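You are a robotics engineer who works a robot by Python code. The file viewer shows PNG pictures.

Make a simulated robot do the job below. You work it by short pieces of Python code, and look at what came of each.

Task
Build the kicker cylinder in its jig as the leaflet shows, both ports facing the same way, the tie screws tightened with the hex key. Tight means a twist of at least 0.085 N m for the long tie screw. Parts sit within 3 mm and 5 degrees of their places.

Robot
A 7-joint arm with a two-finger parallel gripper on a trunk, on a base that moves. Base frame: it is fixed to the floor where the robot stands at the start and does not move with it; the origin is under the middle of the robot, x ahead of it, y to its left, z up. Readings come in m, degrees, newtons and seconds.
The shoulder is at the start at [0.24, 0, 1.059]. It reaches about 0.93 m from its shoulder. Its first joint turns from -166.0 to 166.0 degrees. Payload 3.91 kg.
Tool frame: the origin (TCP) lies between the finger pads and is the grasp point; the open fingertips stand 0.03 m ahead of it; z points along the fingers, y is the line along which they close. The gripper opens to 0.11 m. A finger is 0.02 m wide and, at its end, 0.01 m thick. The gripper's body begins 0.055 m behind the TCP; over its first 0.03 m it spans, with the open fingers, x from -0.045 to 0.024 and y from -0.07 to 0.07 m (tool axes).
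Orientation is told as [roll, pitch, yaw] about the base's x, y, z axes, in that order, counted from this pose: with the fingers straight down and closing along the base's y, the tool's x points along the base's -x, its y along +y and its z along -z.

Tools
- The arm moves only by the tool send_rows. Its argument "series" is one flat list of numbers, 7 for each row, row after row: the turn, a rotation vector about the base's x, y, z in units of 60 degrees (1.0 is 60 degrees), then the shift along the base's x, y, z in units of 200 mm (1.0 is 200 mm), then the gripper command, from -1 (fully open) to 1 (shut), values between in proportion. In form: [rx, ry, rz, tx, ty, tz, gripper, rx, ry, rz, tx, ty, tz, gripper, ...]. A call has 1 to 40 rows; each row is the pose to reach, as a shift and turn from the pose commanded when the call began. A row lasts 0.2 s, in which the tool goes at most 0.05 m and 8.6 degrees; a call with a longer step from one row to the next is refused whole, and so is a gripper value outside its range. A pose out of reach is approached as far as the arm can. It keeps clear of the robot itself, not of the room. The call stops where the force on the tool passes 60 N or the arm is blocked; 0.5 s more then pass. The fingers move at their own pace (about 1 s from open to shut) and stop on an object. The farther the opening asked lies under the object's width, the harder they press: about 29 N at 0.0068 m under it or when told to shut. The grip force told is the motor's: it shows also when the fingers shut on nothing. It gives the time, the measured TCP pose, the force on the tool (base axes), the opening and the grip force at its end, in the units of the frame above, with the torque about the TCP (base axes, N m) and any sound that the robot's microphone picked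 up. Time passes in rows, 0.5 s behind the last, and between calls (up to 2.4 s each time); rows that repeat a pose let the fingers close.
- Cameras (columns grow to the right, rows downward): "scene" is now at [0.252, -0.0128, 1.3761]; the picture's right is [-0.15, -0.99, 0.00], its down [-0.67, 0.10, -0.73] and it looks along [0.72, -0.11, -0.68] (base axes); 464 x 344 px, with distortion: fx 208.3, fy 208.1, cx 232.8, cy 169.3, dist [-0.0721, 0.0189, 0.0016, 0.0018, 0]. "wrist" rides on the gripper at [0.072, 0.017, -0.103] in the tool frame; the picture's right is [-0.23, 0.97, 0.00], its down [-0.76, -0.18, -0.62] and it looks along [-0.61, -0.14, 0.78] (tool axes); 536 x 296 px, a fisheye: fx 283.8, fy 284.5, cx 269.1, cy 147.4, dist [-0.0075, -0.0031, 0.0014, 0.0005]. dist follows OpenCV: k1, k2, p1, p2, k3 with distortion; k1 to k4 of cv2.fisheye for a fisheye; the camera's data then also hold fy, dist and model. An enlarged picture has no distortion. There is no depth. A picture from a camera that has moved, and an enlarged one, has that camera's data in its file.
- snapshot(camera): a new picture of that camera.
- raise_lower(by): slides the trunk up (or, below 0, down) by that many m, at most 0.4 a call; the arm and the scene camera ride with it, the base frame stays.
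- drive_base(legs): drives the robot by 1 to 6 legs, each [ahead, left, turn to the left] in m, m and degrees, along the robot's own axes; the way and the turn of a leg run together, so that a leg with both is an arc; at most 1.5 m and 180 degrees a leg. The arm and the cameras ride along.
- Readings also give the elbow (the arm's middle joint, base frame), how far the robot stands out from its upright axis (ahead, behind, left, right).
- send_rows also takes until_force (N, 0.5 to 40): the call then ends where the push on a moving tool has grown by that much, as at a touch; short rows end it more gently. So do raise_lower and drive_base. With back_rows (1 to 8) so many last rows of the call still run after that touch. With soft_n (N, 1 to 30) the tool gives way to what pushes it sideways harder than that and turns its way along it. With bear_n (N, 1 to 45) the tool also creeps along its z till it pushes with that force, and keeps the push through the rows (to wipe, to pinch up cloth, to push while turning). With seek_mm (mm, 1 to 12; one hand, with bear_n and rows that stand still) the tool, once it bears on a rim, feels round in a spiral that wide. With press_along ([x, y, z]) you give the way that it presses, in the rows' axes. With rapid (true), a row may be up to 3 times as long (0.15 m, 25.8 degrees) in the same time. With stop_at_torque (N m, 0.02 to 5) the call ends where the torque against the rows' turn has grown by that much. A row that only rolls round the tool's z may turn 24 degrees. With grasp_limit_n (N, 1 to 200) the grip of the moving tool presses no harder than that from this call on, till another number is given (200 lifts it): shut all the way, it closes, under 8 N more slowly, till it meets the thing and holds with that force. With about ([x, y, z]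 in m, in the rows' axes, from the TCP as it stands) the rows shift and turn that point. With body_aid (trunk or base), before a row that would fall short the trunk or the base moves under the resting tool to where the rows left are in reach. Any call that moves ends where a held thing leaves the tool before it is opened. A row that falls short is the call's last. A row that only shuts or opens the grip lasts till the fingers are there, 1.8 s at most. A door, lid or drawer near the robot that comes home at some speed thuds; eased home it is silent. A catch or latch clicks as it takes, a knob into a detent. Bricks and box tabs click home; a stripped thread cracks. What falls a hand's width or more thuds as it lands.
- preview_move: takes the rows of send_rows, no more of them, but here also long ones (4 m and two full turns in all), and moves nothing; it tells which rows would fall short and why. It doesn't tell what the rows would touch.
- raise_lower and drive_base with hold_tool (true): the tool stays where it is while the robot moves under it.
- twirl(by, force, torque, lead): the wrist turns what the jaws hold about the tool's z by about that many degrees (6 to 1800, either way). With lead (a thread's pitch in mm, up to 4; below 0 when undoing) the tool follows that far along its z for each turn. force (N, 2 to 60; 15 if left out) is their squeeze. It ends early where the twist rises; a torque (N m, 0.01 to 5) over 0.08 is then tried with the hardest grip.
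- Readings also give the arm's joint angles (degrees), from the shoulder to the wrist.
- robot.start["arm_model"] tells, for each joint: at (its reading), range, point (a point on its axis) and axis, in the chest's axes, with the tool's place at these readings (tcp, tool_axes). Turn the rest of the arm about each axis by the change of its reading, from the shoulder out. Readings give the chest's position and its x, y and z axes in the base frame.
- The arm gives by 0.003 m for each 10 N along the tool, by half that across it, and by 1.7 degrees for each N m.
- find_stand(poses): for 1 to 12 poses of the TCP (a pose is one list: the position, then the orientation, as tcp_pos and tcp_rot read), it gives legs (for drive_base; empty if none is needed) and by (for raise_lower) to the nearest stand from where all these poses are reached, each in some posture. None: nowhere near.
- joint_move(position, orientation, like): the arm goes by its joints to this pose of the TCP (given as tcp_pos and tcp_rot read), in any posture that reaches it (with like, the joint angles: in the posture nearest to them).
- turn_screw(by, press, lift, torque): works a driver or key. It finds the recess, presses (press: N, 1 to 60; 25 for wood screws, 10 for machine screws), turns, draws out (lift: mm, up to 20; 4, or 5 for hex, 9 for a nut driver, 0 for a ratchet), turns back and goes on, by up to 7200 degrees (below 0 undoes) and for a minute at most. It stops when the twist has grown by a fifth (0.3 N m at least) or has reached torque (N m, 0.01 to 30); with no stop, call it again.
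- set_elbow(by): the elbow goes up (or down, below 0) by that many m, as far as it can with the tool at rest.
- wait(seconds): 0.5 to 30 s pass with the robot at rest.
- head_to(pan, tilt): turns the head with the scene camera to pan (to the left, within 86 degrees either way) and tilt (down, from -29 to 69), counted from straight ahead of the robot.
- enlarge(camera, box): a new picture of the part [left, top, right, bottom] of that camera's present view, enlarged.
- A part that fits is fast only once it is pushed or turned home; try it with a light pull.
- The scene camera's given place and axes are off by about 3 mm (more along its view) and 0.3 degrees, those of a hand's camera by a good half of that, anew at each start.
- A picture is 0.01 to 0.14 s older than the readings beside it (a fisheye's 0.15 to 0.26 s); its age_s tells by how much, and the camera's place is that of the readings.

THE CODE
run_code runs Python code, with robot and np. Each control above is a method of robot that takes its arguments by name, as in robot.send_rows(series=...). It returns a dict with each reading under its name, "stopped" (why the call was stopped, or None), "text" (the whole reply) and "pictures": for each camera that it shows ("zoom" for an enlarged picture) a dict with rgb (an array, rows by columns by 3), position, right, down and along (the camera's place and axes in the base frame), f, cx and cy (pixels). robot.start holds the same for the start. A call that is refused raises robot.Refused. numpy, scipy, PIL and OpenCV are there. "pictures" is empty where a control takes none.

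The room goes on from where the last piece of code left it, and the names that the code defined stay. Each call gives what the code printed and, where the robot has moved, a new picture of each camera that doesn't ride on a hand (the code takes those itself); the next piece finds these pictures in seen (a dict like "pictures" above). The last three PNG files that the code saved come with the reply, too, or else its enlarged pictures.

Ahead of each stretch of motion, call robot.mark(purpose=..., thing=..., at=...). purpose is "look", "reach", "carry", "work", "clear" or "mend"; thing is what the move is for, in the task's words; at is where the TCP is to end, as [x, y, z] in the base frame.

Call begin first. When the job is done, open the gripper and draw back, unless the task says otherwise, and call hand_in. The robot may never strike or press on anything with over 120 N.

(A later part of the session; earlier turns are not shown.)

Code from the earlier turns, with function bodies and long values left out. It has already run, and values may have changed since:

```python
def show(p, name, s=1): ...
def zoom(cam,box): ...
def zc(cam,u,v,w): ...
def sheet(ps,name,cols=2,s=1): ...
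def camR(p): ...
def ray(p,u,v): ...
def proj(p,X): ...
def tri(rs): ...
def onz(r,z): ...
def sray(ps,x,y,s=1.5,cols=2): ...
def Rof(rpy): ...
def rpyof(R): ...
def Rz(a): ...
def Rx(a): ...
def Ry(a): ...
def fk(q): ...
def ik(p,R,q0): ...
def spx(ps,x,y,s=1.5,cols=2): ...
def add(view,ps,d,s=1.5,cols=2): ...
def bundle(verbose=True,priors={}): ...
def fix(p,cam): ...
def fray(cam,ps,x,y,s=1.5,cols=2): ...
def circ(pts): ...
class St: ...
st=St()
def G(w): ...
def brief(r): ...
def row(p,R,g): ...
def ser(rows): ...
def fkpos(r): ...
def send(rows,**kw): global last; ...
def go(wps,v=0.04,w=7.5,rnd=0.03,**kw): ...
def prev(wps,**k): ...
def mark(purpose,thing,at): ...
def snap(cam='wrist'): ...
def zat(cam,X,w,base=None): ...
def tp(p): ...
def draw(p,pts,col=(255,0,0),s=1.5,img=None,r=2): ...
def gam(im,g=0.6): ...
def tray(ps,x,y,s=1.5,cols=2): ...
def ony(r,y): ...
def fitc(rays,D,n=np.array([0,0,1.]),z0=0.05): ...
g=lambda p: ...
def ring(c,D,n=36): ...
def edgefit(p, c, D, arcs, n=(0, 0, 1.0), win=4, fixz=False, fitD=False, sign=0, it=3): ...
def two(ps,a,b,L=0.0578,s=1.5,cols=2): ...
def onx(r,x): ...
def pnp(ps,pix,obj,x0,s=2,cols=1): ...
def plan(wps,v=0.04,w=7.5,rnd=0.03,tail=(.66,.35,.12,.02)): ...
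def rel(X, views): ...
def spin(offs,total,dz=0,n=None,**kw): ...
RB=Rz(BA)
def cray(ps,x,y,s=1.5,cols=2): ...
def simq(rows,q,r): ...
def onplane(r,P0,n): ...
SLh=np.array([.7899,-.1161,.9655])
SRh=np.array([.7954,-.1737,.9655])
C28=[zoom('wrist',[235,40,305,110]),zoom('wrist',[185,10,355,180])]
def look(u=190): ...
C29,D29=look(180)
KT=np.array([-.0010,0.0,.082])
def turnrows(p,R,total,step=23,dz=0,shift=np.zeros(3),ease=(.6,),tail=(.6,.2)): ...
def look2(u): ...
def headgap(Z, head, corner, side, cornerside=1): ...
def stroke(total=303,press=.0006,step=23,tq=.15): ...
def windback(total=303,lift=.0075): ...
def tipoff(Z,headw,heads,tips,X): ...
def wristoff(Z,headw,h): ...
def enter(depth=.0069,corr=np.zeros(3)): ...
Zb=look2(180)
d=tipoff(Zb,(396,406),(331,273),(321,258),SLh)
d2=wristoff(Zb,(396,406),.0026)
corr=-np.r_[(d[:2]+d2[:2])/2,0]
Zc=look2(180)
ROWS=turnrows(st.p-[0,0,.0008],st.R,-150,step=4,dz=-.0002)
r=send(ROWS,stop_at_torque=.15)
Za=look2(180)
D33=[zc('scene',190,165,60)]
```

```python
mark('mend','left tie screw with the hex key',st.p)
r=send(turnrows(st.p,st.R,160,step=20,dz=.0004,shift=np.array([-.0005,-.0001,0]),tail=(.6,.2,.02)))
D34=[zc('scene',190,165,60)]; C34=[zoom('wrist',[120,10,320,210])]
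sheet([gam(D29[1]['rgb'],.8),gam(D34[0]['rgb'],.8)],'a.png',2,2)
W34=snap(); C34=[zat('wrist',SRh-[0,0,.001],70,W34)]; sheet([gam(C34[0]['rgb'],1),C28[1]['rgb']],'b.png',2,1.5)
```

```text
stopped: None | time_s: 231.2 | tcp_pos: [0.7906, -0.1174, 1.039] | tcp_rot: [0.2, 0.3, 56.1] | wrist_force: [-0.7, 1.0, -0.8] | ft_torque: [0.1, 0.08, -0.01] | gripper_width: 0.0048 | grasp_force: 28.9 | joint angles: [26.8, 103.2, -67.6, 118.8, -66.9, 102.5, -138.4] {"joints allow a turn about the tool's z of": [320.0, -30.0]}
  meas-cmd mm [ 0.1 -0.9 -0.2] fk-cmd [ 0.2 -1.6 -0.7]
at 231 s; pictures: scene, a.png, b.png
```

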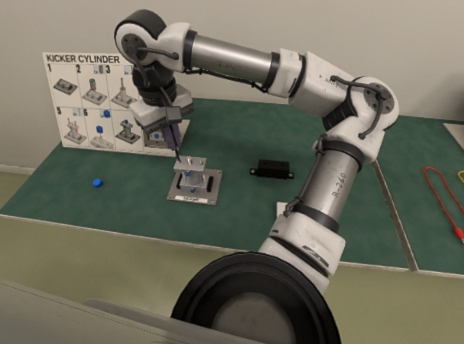

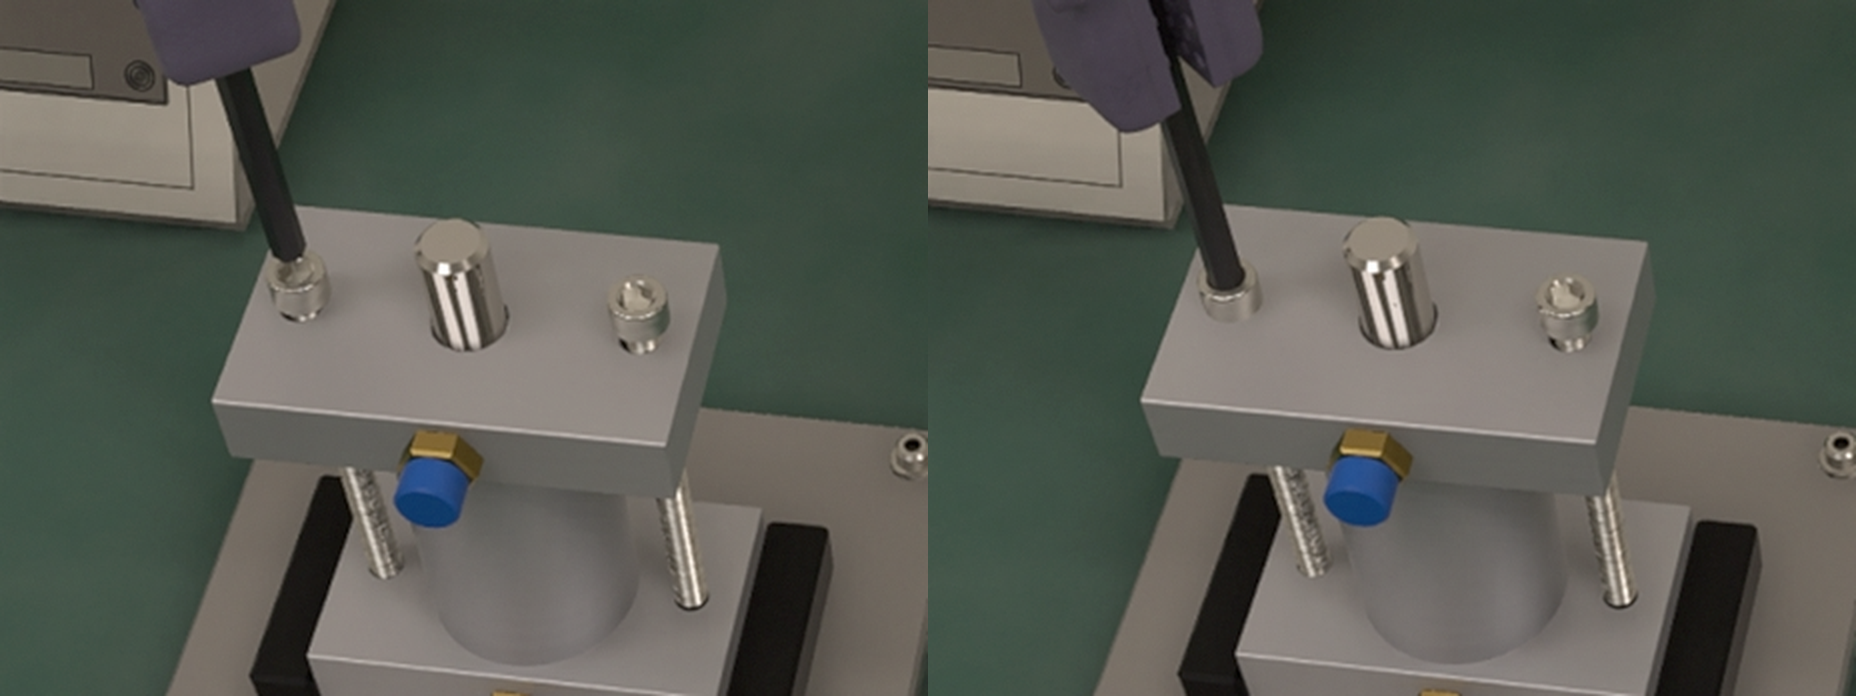

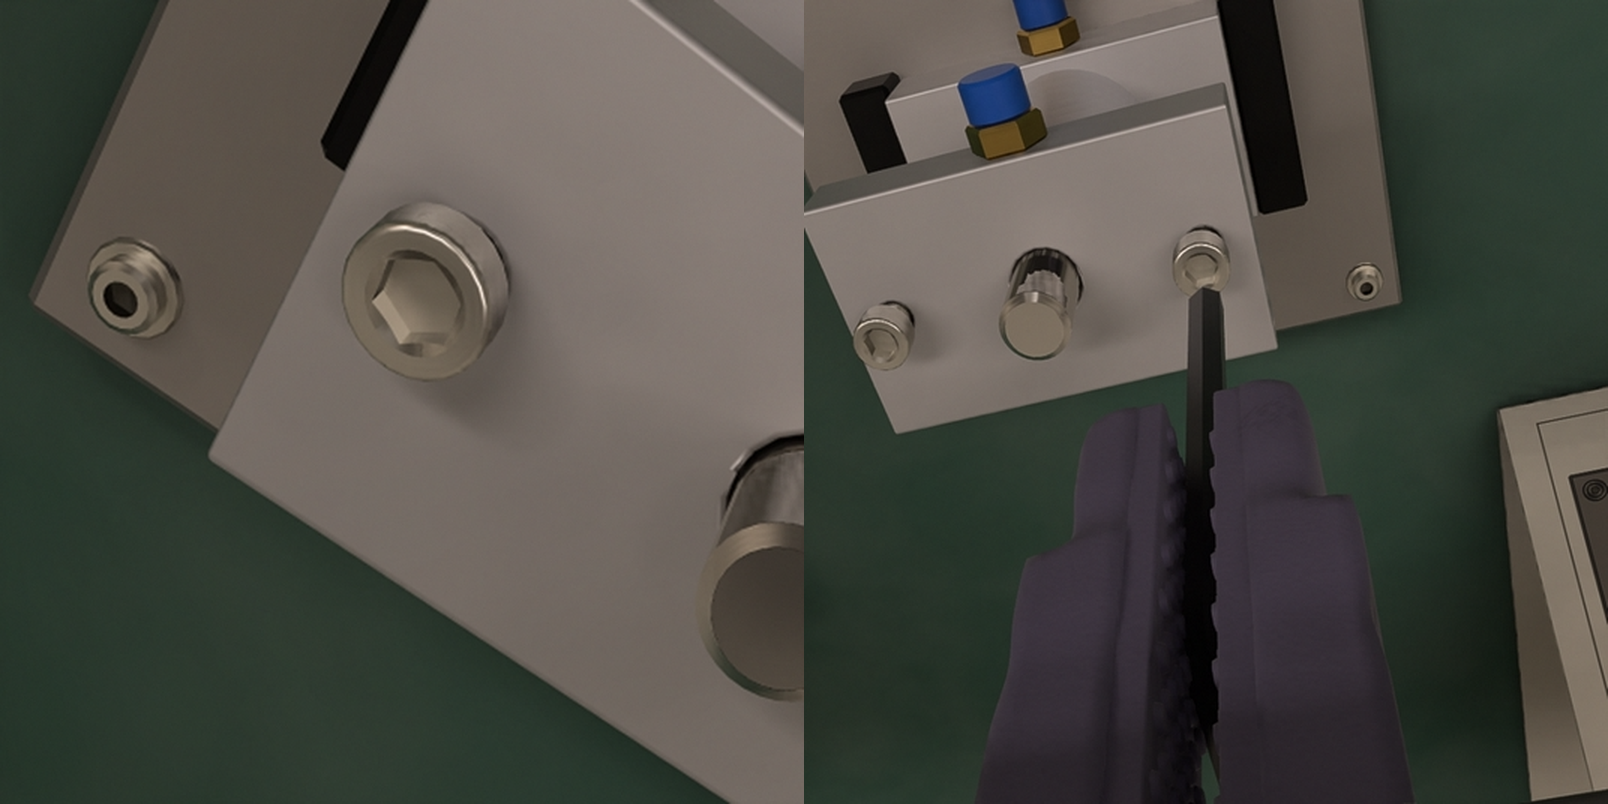

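```python
PL=st.p.copy(); RL=st.R.copy(); tipL=st.p+st.R@KT; print(tipL)
zh=tipL[2]+.0035+.0037
cs=np.array([onz(cray(C34,*a,cols=1),zh) for a in[(390,259),(436,258),(463,298),(372,301)]]); ce=(cs[2]+cs[3])/2; print(ce,onz(cray(C34,419,301,cols=1),zh))
angs=np.degrees(np.arctan2(cs[:,1]-ce[1],cs[:,0]-ce[0]))%60; print(angs, rpyof(st.R))
ya=rpyof(st.R)[2]; am=np.degrees(np.angle(np.exp(6j*np.radians(angs)).mean()))/6
tgt=am+60*np.floor((62-am)/60); print('target yaw',tgt)
Rr_=Rz(tgt-ya)@st.R; tipR=tipL+RB@[0,-.0576,0]; tipR[2]=zh+.004; print(tipR)
pr=tipR-Rr_@KT
wp=[(st.p+[0,0,.012],st.R),(st.p+[0,0,.032],st.R),([pr[0],pr[1],st.p[2]+.032],Rr_),(pr,Rr_)]
mark('carry','hex key',pr)
r=go(wp,v=.02,rnd=.012)
Zb=look2(200)
```

```text
[ 0.7908 -0.1164  0.9572]
[ 0.7969 -0.174   0.9644] [ 0.7969 -0.1739  0.9644]
[12.4623  9.6839 14.7176 14.7176] [-0.1  0.5 56.1]
target yaw 12.90518410661484
[ 0.7963 -0.1737  0.9684]
stopped: None | time_s: 234.1 | tcp_pos: [0.7967, -0.1746, 1.0483] | tcp_rot: [0.0, 0.3, 12.9] | wrist_force: [0.1, 0.6, -0.6] | ft_torque: [0.01, -0.02, -0.04] | gripper_width: 0.0048 | grasp_force: 28.4 | joint angles: [39.4, 109.1, -67.2, 122.2, -61.2, 97.9, -103.7] {"joints allow a turn about the tool's z of": [280.0, -70.0]}
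  meas-cmd mm [ 0.7 -1.  -2.1] fk-cmd [ 0.4 -1.4 -2.2]
at 234 s; pictures: scene, a.png
```

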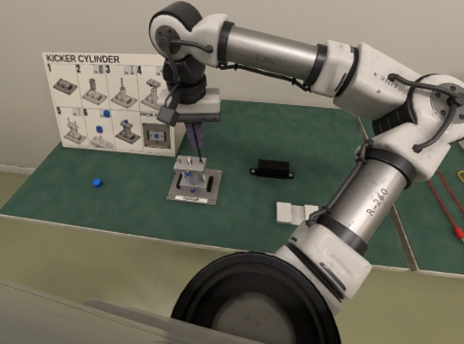

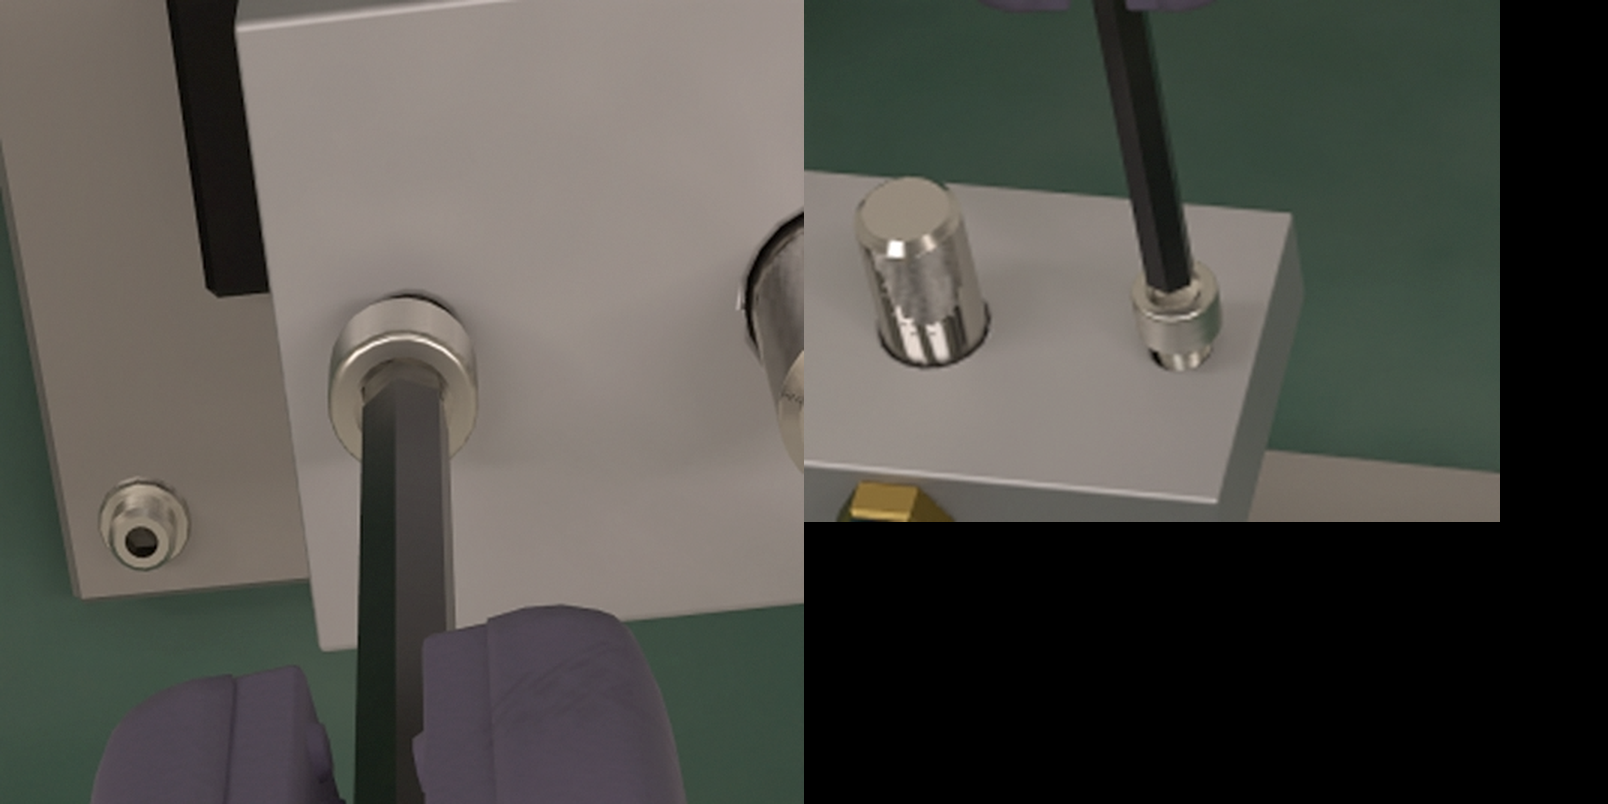

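```python
print('gap',headgap([Zb[1]],(1174-804,286),(1217-804,501),-1,-1))
d=tipoff(Zb,(403,403),(370,286),(365,273),SRh); d2=wristoff(Zb,(403,403),.0024)
corr=-np.r_[(d[:2]+d2[:2])/2,0]*.6; assert np.linalg.norm(corr)<.001
mark('work','right tie screw with the hex key',st.p-[0,0,.01])
r=enter(depth=.0064,corr=corr); Zc=look2(200)
assert not r['stopped'] and r['wrist_force'][2]<5
r=stroke(total=270); Za=look2(200)
if not r['stopped']: r=windback()
Zb=look2(200); sheet([gam(p['rgb'],.8) for p in Za+Zb],'a.png',2,1.5)
```

```text
gap (np.float64(4.52), [0.19, 0.19])
tip-head mm [-0.21  0.17  2.51] [0.05, 0.05]
wrist: tip-head mm [-0.14  0.13  2.4 ]
stopped: None | time_s: 235.2 | tcp_pos: [0.795, -0.1743, 1.0416] | tcp_rot: [-0.3, 0.6, 12.9] | wrist_force: [-1.3, -2.3, 3.5] | ft_torque: [-0.13, 0.09, -0.03] | gripper_width: 0.0048 | grasp_force: 29.0 | joint angles: [39.1, 108.8, -68.0, 122.5, -61.7, 97.7, -103.6] {"joints allow a turn about the tool's z of": [280.0, -70.0]}
  meas-cmd mm [-1.1 -0.6 -2.4] fk-cmd [ 0.1 -1.  -1.6]
stopped: None | time_s: 238.4 | tcp_pos: [0.796, -0.1746, 1.0413] | tcp_rot: [-0.2, 0.3, 102.7] | wrist_force: [-0.5, 0.4, 2.7] | ft_torque: [-0.02, -0.01, 0.03] | gripper_width: 0.0048 | grasp_force: 29.2 | joint angles: [42.0, 114.8, -70.4, 123.1, -59.0, 91.7, 163.8] {"joints allow a turn about the tool's z of": [10.0, -340.0]}
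  meas-cmd mm [-0.4 -0.5 -1.3] fk-cmd [-0.  -1.5 -0.8]
stopped: None | time_s: 242.4 | tcp_pos: [0.796, -0.1752, 1.0485] | tcp_rot: [0.2, 0.5, 45.9] | wrist_force: [0.5, 0.1, -0.7] | ft_torque: [-0.01, -0.01, 0.02] | gripper_width: 0.0048 | grasp_force: 29.4 | joint angles: [37.4, 104.8, -65.2, 122.1, -63.3, 102.2, -134.6] {"joints allow a turn about the tool's z of": [310.0, -40.0]}
  meas-cmd mm [-0.1 -1.3 -1.6] fk-cmd [ 0.4 -1.6 -1.2]
at 242 s; pictures: scene, a.png
```

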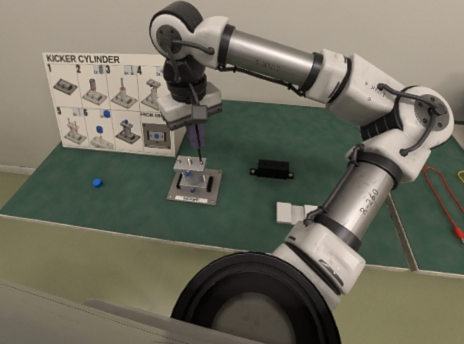

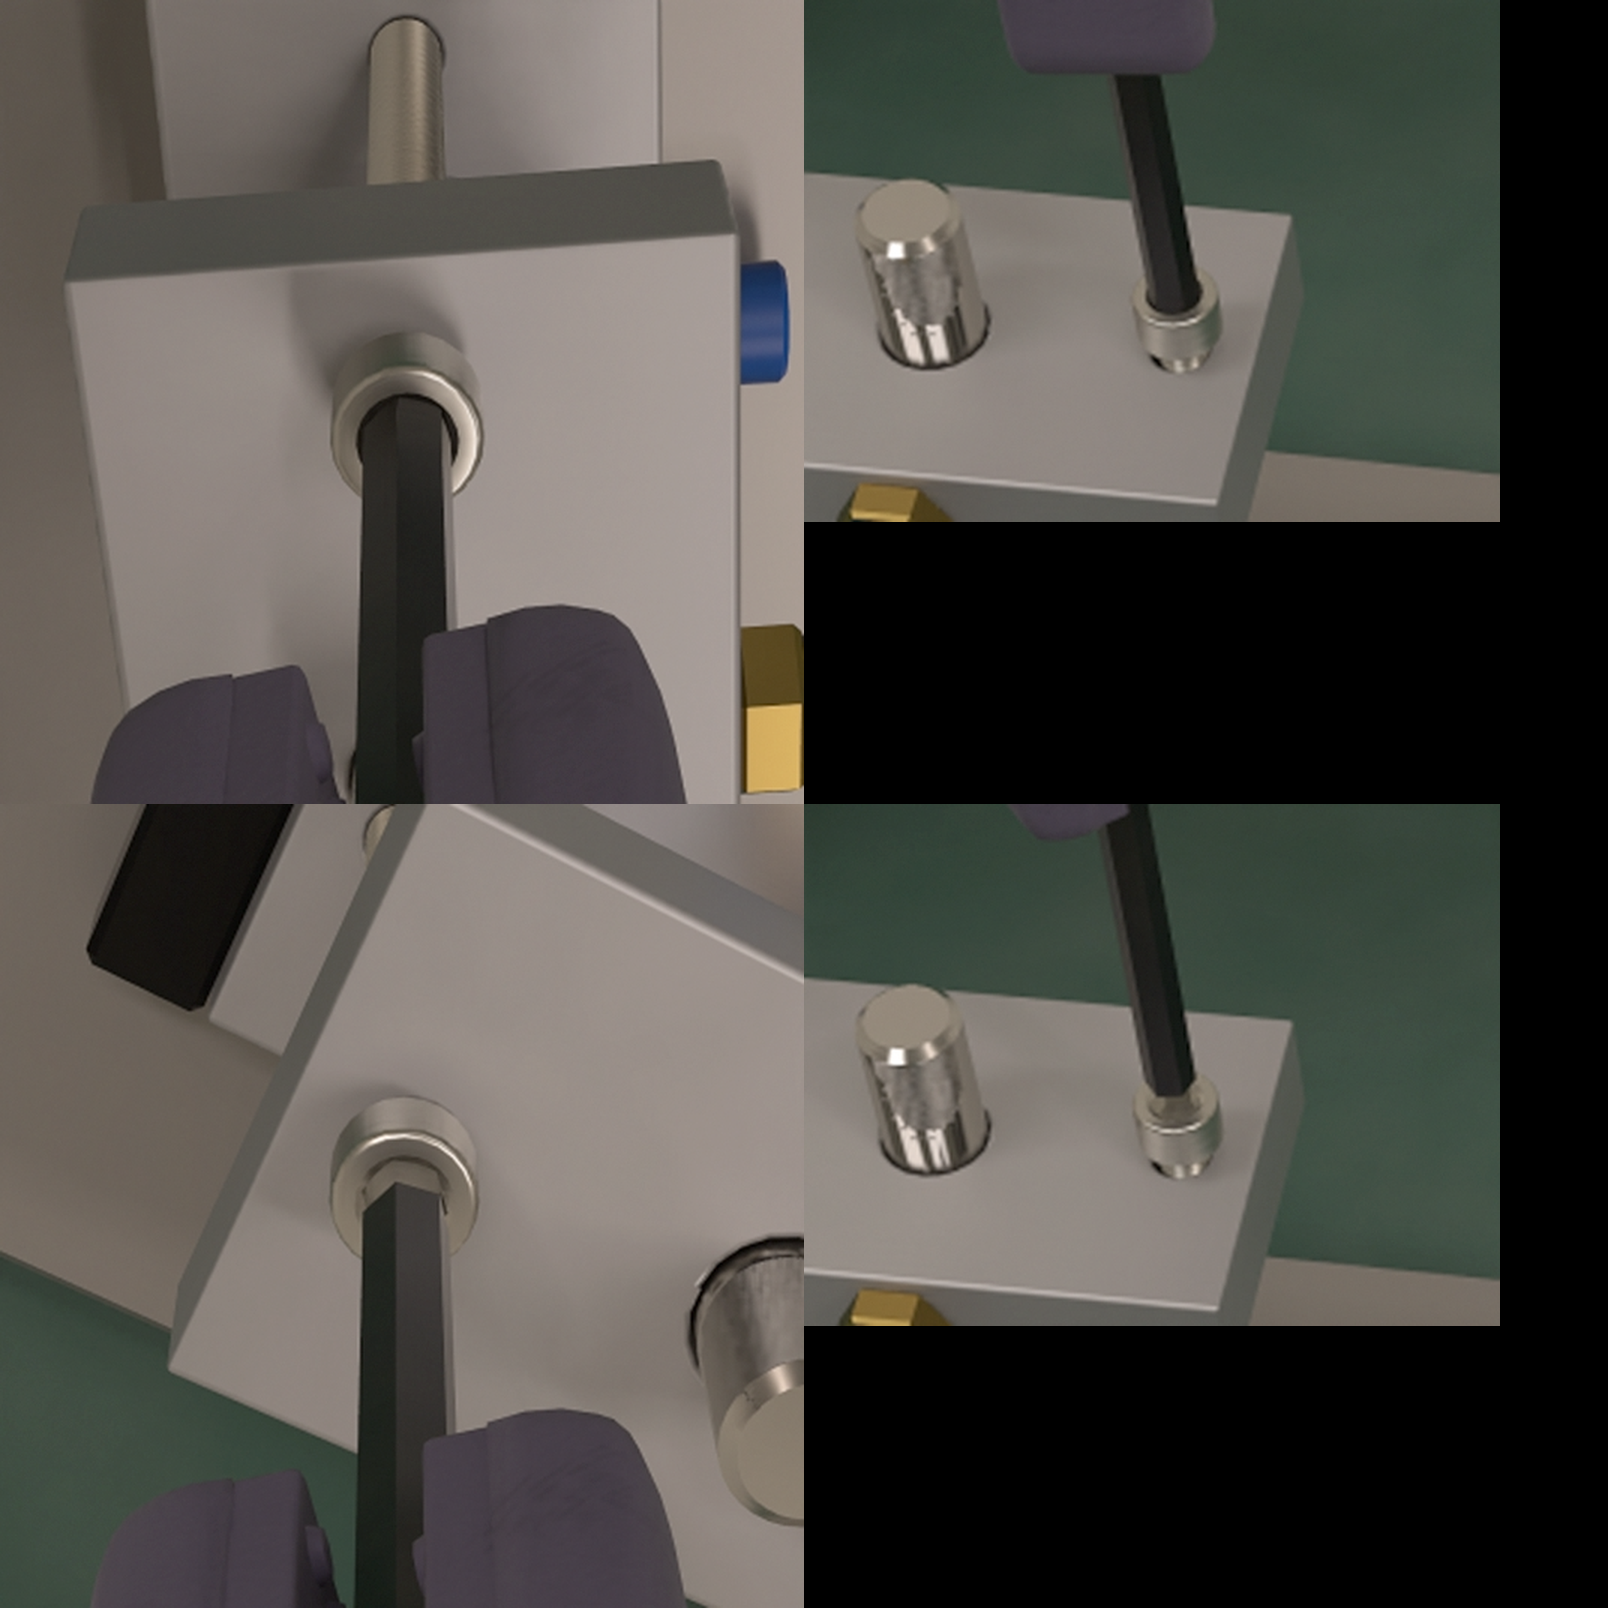

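```python
print('gap',headgap([Zb[1]],(1176-804,1100-804),(1218-804,1309-804),-1,-1))
ZZ=[]
for k in range(2):
    r=enter()
    if r['stopped'] or r['wrist_force'][2]>5: break
    r=stroke()
    if r['stopped']: break
    r=windback(); Zb=look2(200); ZZ+=Zb
if len(ZZ)<4: ZZ+=look2(200)
sheet([gam(p['rgb'],.8) for p in ZZ],'a.png',2,1.5)
```

```text
gap (np.float64(3.49), [0.18, 0.18])
stopped: None | time_s: 243.5 | tcp_pos: [0.7967, -0.174, 1.0411] | tcp_rot: [0.2, 0.5, 45.8] | wrist_force: [-0.6, 0.2, 1.8] | ft_torque: [0.02, -0.03, -0.02] | gripper_width: 0.0048 | grasp_force: 29.1 | joint angles: [37.5, 104.3, -66.0, 122.8, -64.1, 101.7, -134.3] {"joints allow a turn about the tool's z of": [310.0, -40.0]}
  meas-cmd mm [ 0.6 -0.1 -2.1] fk-cmd [ 0.4 -1.9 -1.8]
stopped: None | time_s: 246.8 | tcp_pos: [0.7959, -0.1765, 1.0397] | tcp_rot: [0.1, 0.3, 102.9] | wrist_force: [-0.2, -0.7, 0.1] | ft_torque: [-0.02, 0.01, 0.03] | gripper_width: 0.0048 | grasp_force: 28.9 | joint angles: [42.5, 116.3, -71.2, 123.0, -58.0, 90.3, 162.5] {"joints allow a turn about the tool's z of": [10.0, -340.0]}
  meas-cmd mm [-0.5 -2.4 -2.1] fk-cmd [ 0.  -1.1 -1.1]
stopped: None | time_s: 250.8 | tcp_pos: [0.7962, -0.1754, 1.0473] | tcp_rot: [0.0, 0.6, 45.7] | wrist_force: [-0.3, 0.4, 0.2] | ft_torque: [0.03, 0.01, 0.0] | gripper_width: 0.0048 | grasp_force: 29.3 | joint angles: [38.0, 106.2, -66.1, 122.2, -62.8, 100.7, -135.0] {"joints allow a turn about the tool's z of": [310.0, -40.0]}
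  meas-cmd mm [ 0.1 -1.5 -2. ] fk-cmd [ 0.8 -1.2 -2. ]
stopped: None | time_s: 252.1 | tcp_pos: [0.7959, -0.1757, 1.0413] | tcp_rot: [0.2, 0.4, 45.6] | wrist_force: [-0.5, 1.0, 0.7] | ft_torque: [0.09, 0.02, -0.01] | gripper_width: 0.0048 | grasp_force: 29.6 | joint angles: [38.2, 105.6, -66.6, 122.8, -63.4, 100.3, -134.9] {"joints allow a turn about the tool's z of": [310.0, -40.0]}
  meas-cmd mm [-0.2 -1.8 -1.1] fk-cmd [ 0.5 -1.9 -0.9]
stopped: None | time_s: 255.5 | tcp_pos: [0.7964, -0.1757, 1.0396] | tcp_rot: [0.2, 0.5, 102.6] | wrist_force: [0.0, 0.4, 0.3] | ft_torque: [0.03, 0.02, 0.03] | gripper_width: 0.0048 | grasp_force: 28.9 | joint angles: [41.4, 113.9, -70.4, 123.0, -59.4, 92.6, 164.1] {"joints allow a turn about the tool's z of": [10.0, -340.0]}
  meas-cmd mm [ 0.  -1.6 -1.4] fk-cmd [-0.1 -1.  -0.8]
stopped: None | time_s: 259.5 | tcp_pos: [0.7965, -0.1757, 1.0481] | tcp_rot: [0.1, 0.3, 46.1] | wrist_force: [0.3, -0.4, -0.2] | ft_torque: [-0.01, -0.02, 0.02] | gripper_width: 0.0048 | grasp_force: 28.8 | joint angles: [37.1, 103.9, -65.0, 122.4, -64.0, 102.8, -134.2] {"joints allow a turn about the tool's z of": [310.0, -40.0]}
  meas-cmd mm [ 0.4 -1.8 -0.4] fk-cmd [ 0.4 -1.8 -2. ]
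at 260 s; pictures: scene, a.png
```

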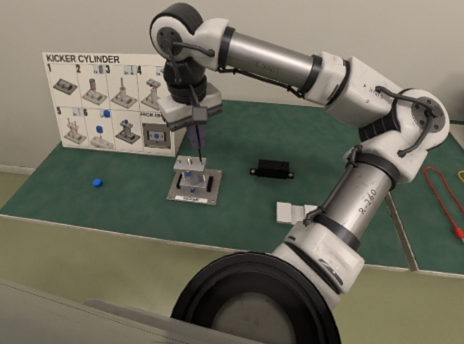

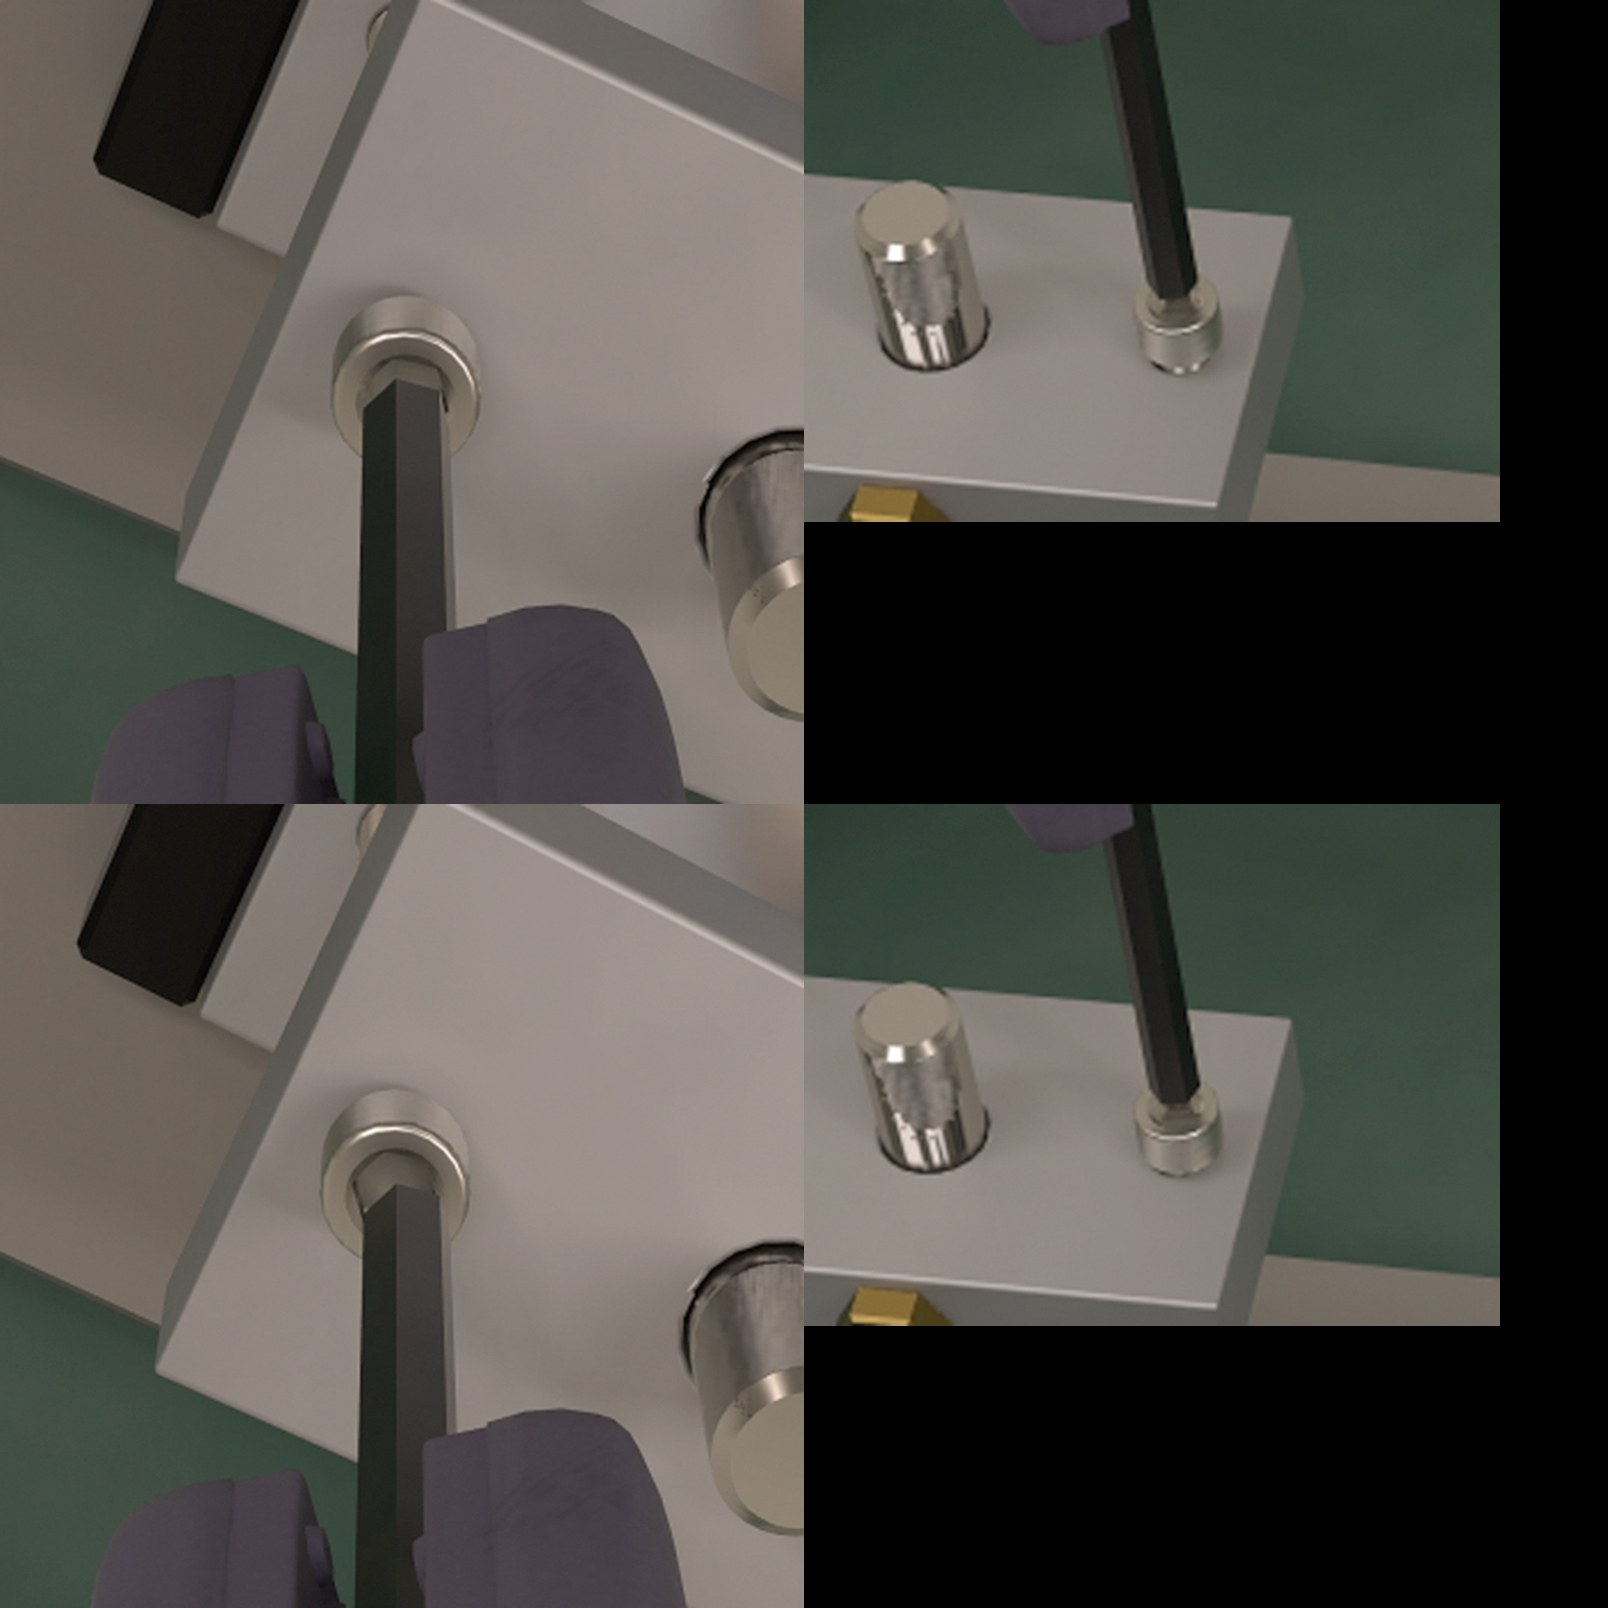

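```python
print('gap',headgap([Zb[1]],(1176-804,1109-804),(1216-804,1307-804),-1,-1))
d=tipoff(Zb,(395,388),(372,305),(372,285),SRh); d2=wristoff(Zb,(395,388),.0036)
corr=-np.r_[(d[:2]+d2[:2])/2,0]*.5; assert np.linalg.norm(corr)<.001
r=enter(depth=.0072,corr=corr)
assert not r['stopped'] and r['wrist_force'][2]<5
r=stroke(step=18); Za=look2(200)
if not r['stopped']: r=windback()
Zb=look2(200); sheet([gam(p['rgb'],.8) for p in Za+Zb],'a.png',2,1.5)
```

```text
gap (np.float64(1.54), [0.18, 0.18])
tip-head mm [0.32 0.32 3.02] [0.56, 0.56]
wrist: tip-head mm [-0.02  0.77  3.59]
stopped: None | time_s: 260.7 | tcp_pos: [0.7955, -0.1747, 1.0406] | tcp_rot: [0.0, 0.3, 45.9] | wrist_force: [-0.4, 0.2, -0.3] | ft_torque: [-0.01, 0.02, 0.0] | gripper_width: 0.0048 | grasp_force: 29.0 | joint angles: [37.2, 103.4, -65.7, 123.0, -64.7, 102.3, -134.0] {"joints allow a turn about the tool's z of": [310.0, -40.0]}
  meas-cmd mm [-0.6 -0.5 -0.7] fk-cmd [ 0.4 -1.5 -1.5]
stopped: None | time_s: 264.8 | tcp_pos: [0.7957, -0.1755, 1.0406] | tcp_rot: [-0.1, 0.7, 102.9] | wrist_force: [-0.7, 0.1, 3.3] | ft_torque: [0.01, -0.02, 0.0] | gripper_width: 0.0048 | grasp_force: 28.5 | joint angles: [41.9, 115.3, -71.0, 123.3, -59.0, 91.3, 163.5] {"joints allow a turn about the tool's z of": [10.0, -340.0]}
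  meas-cmd mm [-0.6 -1.1  0.8] fk-cmd [-0.5 -0.9 -0.9]
stopped: None | time_s: 268.7 | tcp_pos: [0.7964, -0.1755, 1.0455] | tcp_rot: [0.0, 0.4, 45.7] | wrist_force: [-0.1, 0.2, 0.1] | ft_torque: [0.0, 0.02, 0.04] | gripper_width: 0.0048 | grasp_force: 28.9 | joint angles: [37.8, 105.6, -66.0, 122.5, -63.2, 100.9, -134.6] {"joints allow a turn about the tool's z of": [310.0, -40.0]}
  meas-cmd mm [ 0.3 -1.3 -1.8] fk-cmd [ 0.1 -0.5 -1.6]
at 269 s; pictures: scene, a.png
```

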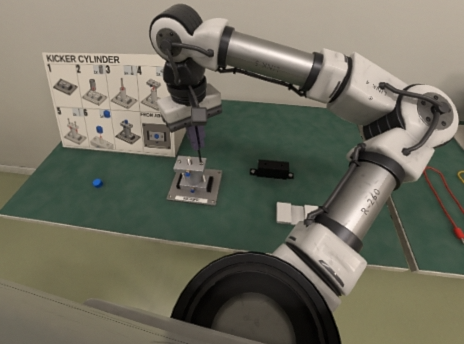

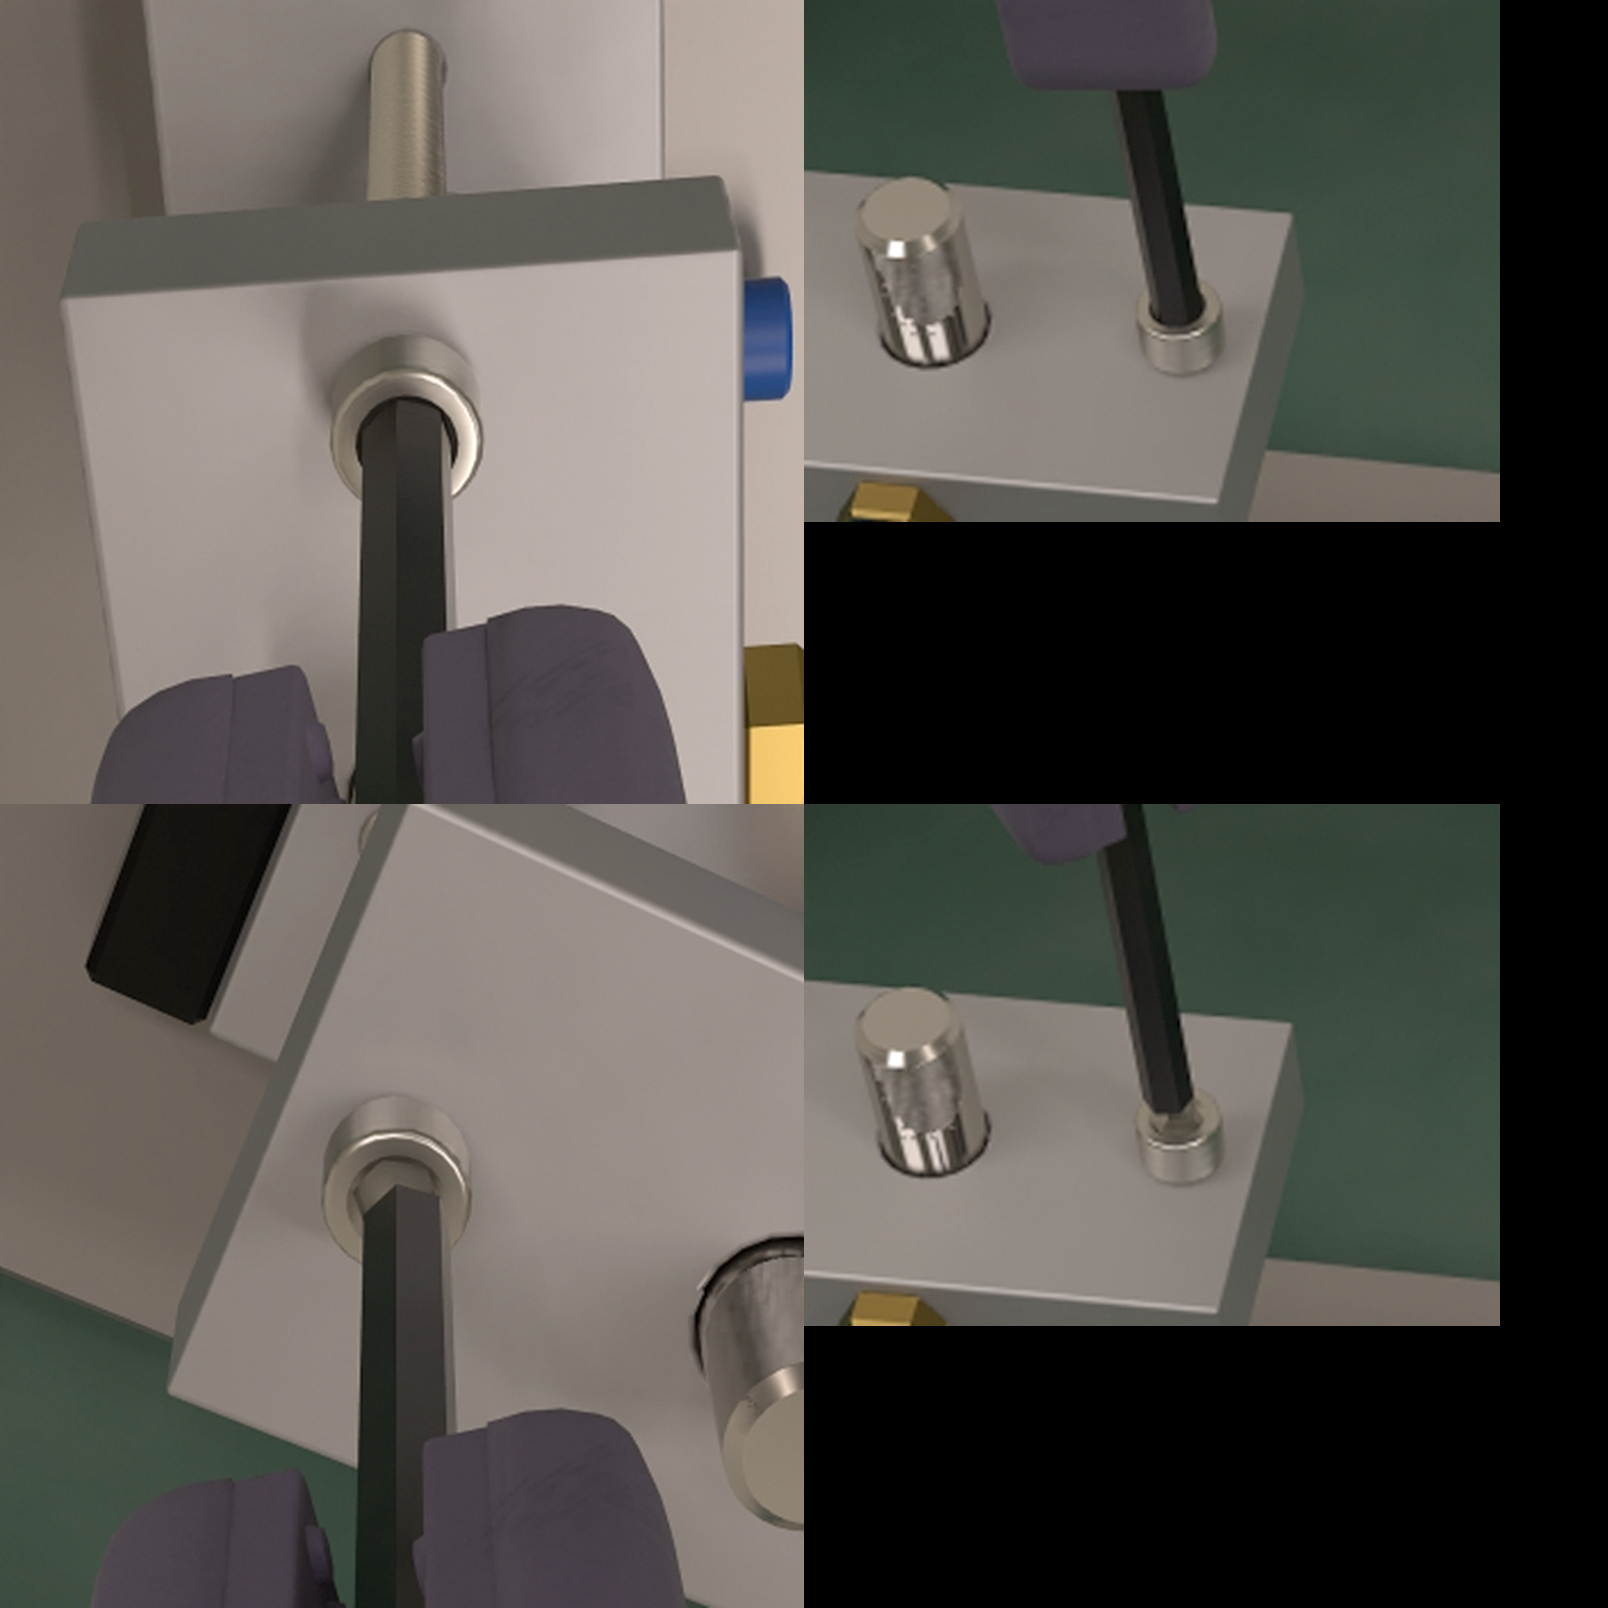

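```python
print('gap',headgap([Zb[1]],(1178-804,1118-804),(1217-804,1311-804),-1,-1))
d=tipoff(Zb,(397,396),(374,314),(364,296),SRh); d2=wristoff(Zb,(397,396),.0032)
corr=-np.r_[(d[:2]+d2[:2])/2,0]*.5; assert np.linalg.norm(corr)<.001
r=enter(depth=.0069,corr=corr)
assert not r['stopped'] and r['wrist_force'][2]<5
PA=st.p.copy(); RA=st.R.copy()
ROWS=turnrows(st.p-[0,0,.0006],st.R,-300,step=8,dz=-.0007)
r=send(ROWS,stop_at_torque=.09); Za=look2(200)
D35=[zc('scene',190,165,60)]; sheet([gam(D34[0]['rgb'],.8),gam(D35[0]['rgb'],.8)],'b.png',2,2)
```

```text
gap (np.float64(0.65), [0.18, 0.18])
tip-head mm [-0.43  0.46  3.52] [0.13, 0.13]
wrist: tip-head mm [-0.27  0.45  3.2 ]
stopped: None | time_s: 269.9 | tcp_pos: [0.796, -0.1755, 1.0391] | tcp_rot: [0.1, 0.5, 46.0] | wrist_force: [-0.8, 0.6, -0.5] | ft_torque: [0.02, 0.01, 0.02] | gripper_width: 0.0048 | grasp_force: 28.7 | joint angles: [38.0, 105.0, -66.6, 123.1, -63.9, 100.6, -135.0] {"joints allow a turn about the tool's z of": [310.0, -40.0]}
  meas-cmd mm [-0.2 -1.1 -1.3] fk-cmd [ 0.  -1.4 -1. ]
stopped: None | time_s: 278.2 | tcp_pos: [0.7965, -0.1756, 1.0384] | tcp_rot: [-0.1, 0.3, 105.8] | wrist_force: [0.7, -0.2, 3.7] | ft_torque: [-0.04, 0.01, 0.01] | gripper_width: 0.0048 | grasp_force: 28.9 | joint angles: [41.0, 112.1, -69.8, 123.4, -60.7, 93.7, 161.9] {"joints allow a turn about the tool's z of": [10.0, -340.0]}
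  meas-cmd mm [ 0.  -1.  -0.7] fk-cmd [-0.2 -1.1 -0.9]
at 278 s; pictures: scene, a.png, b.png
```

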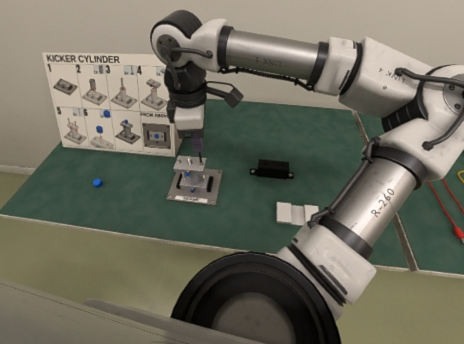

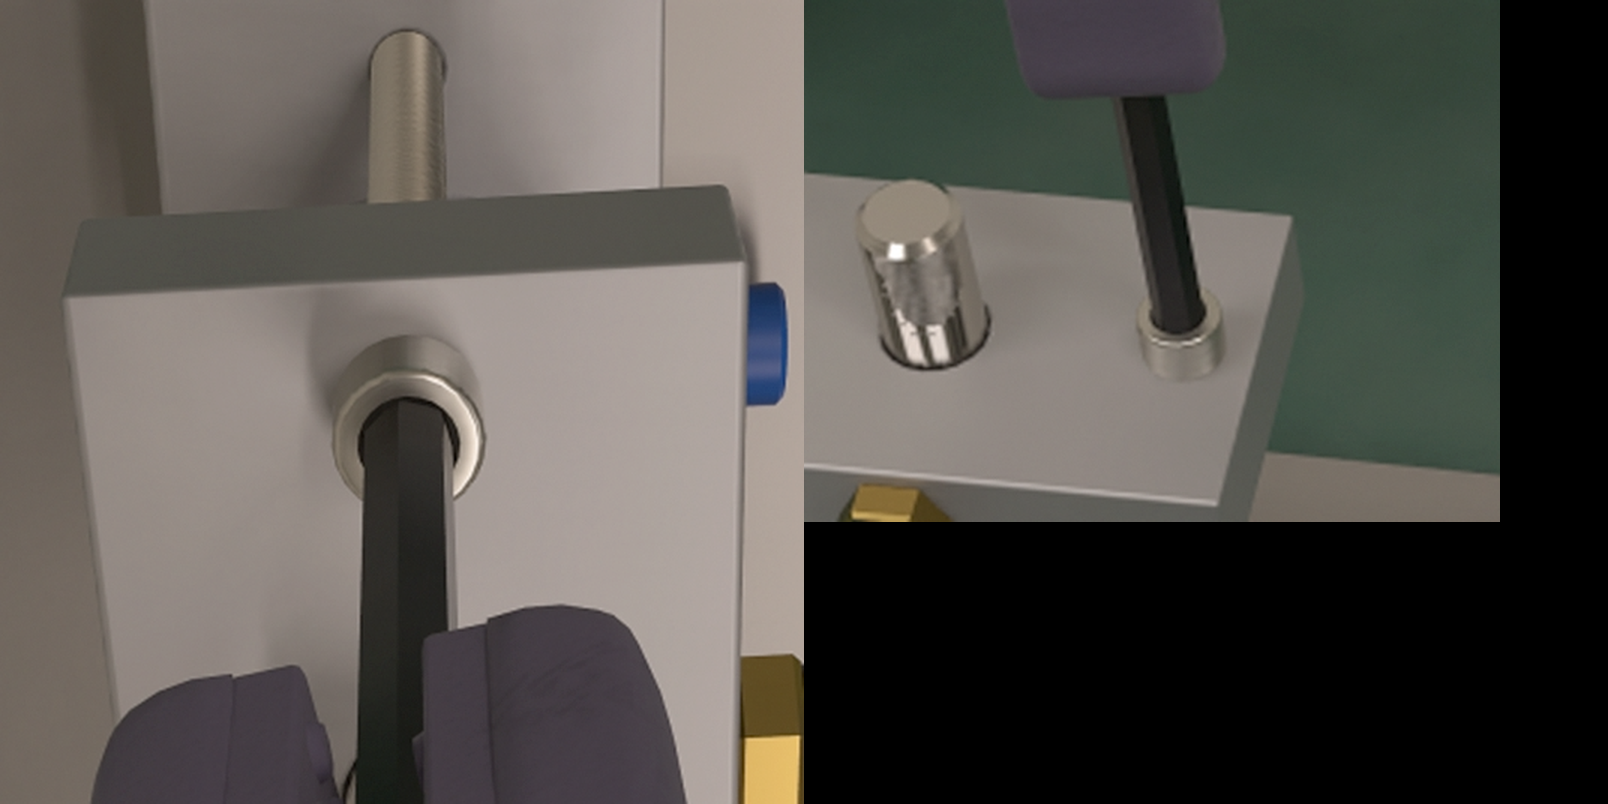

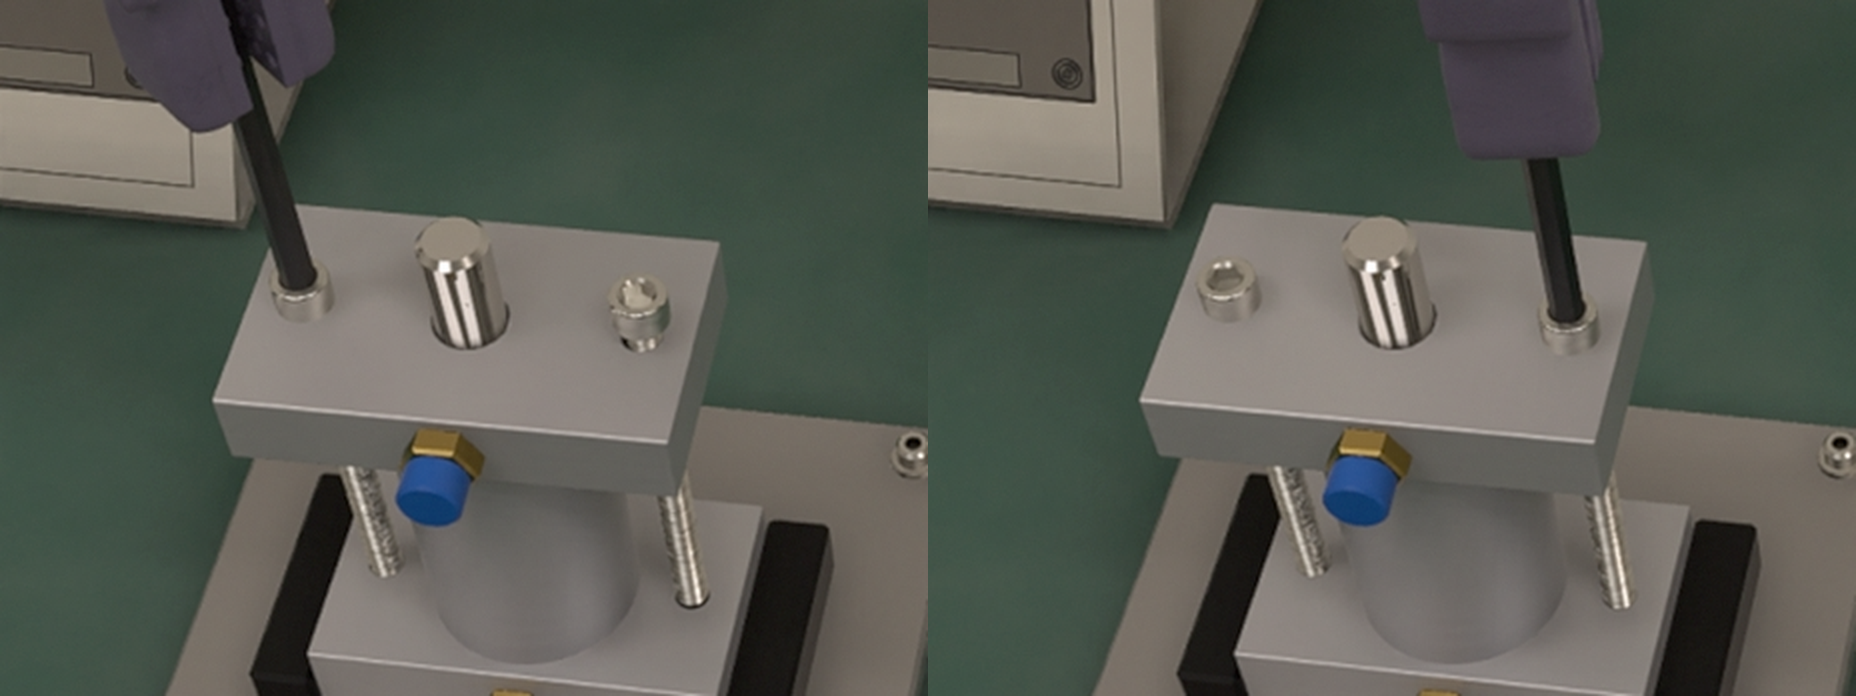

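```python
r=windback(total=303)
Zb=look2(200)
```

```text
stopped: None | time_s: 282.3 | tcp_pos: [0.7964, -0.1745, 1.0437] | tcp_rot: [0.2, 0.5, 48.8] | wrist_force: [-0.3, 0.2, -0.8] | ft_torque: [0.01, 0.03, 0.03] | gripper_width: 0.0048 | grasp_force: 29.0 | joint angles: [38.3, 106.5, -66.6, 122.5, -62.9, 100.0, -138.3] {"joints allow a turn about the tool's z of": [320.0, -40.0]}
  meas-cmd mm [ 0.2 -0.1 -2.9] fk-cmd [ 1.3 -1.  -1.2]
at 282 s; pictures: scene, a.png
```

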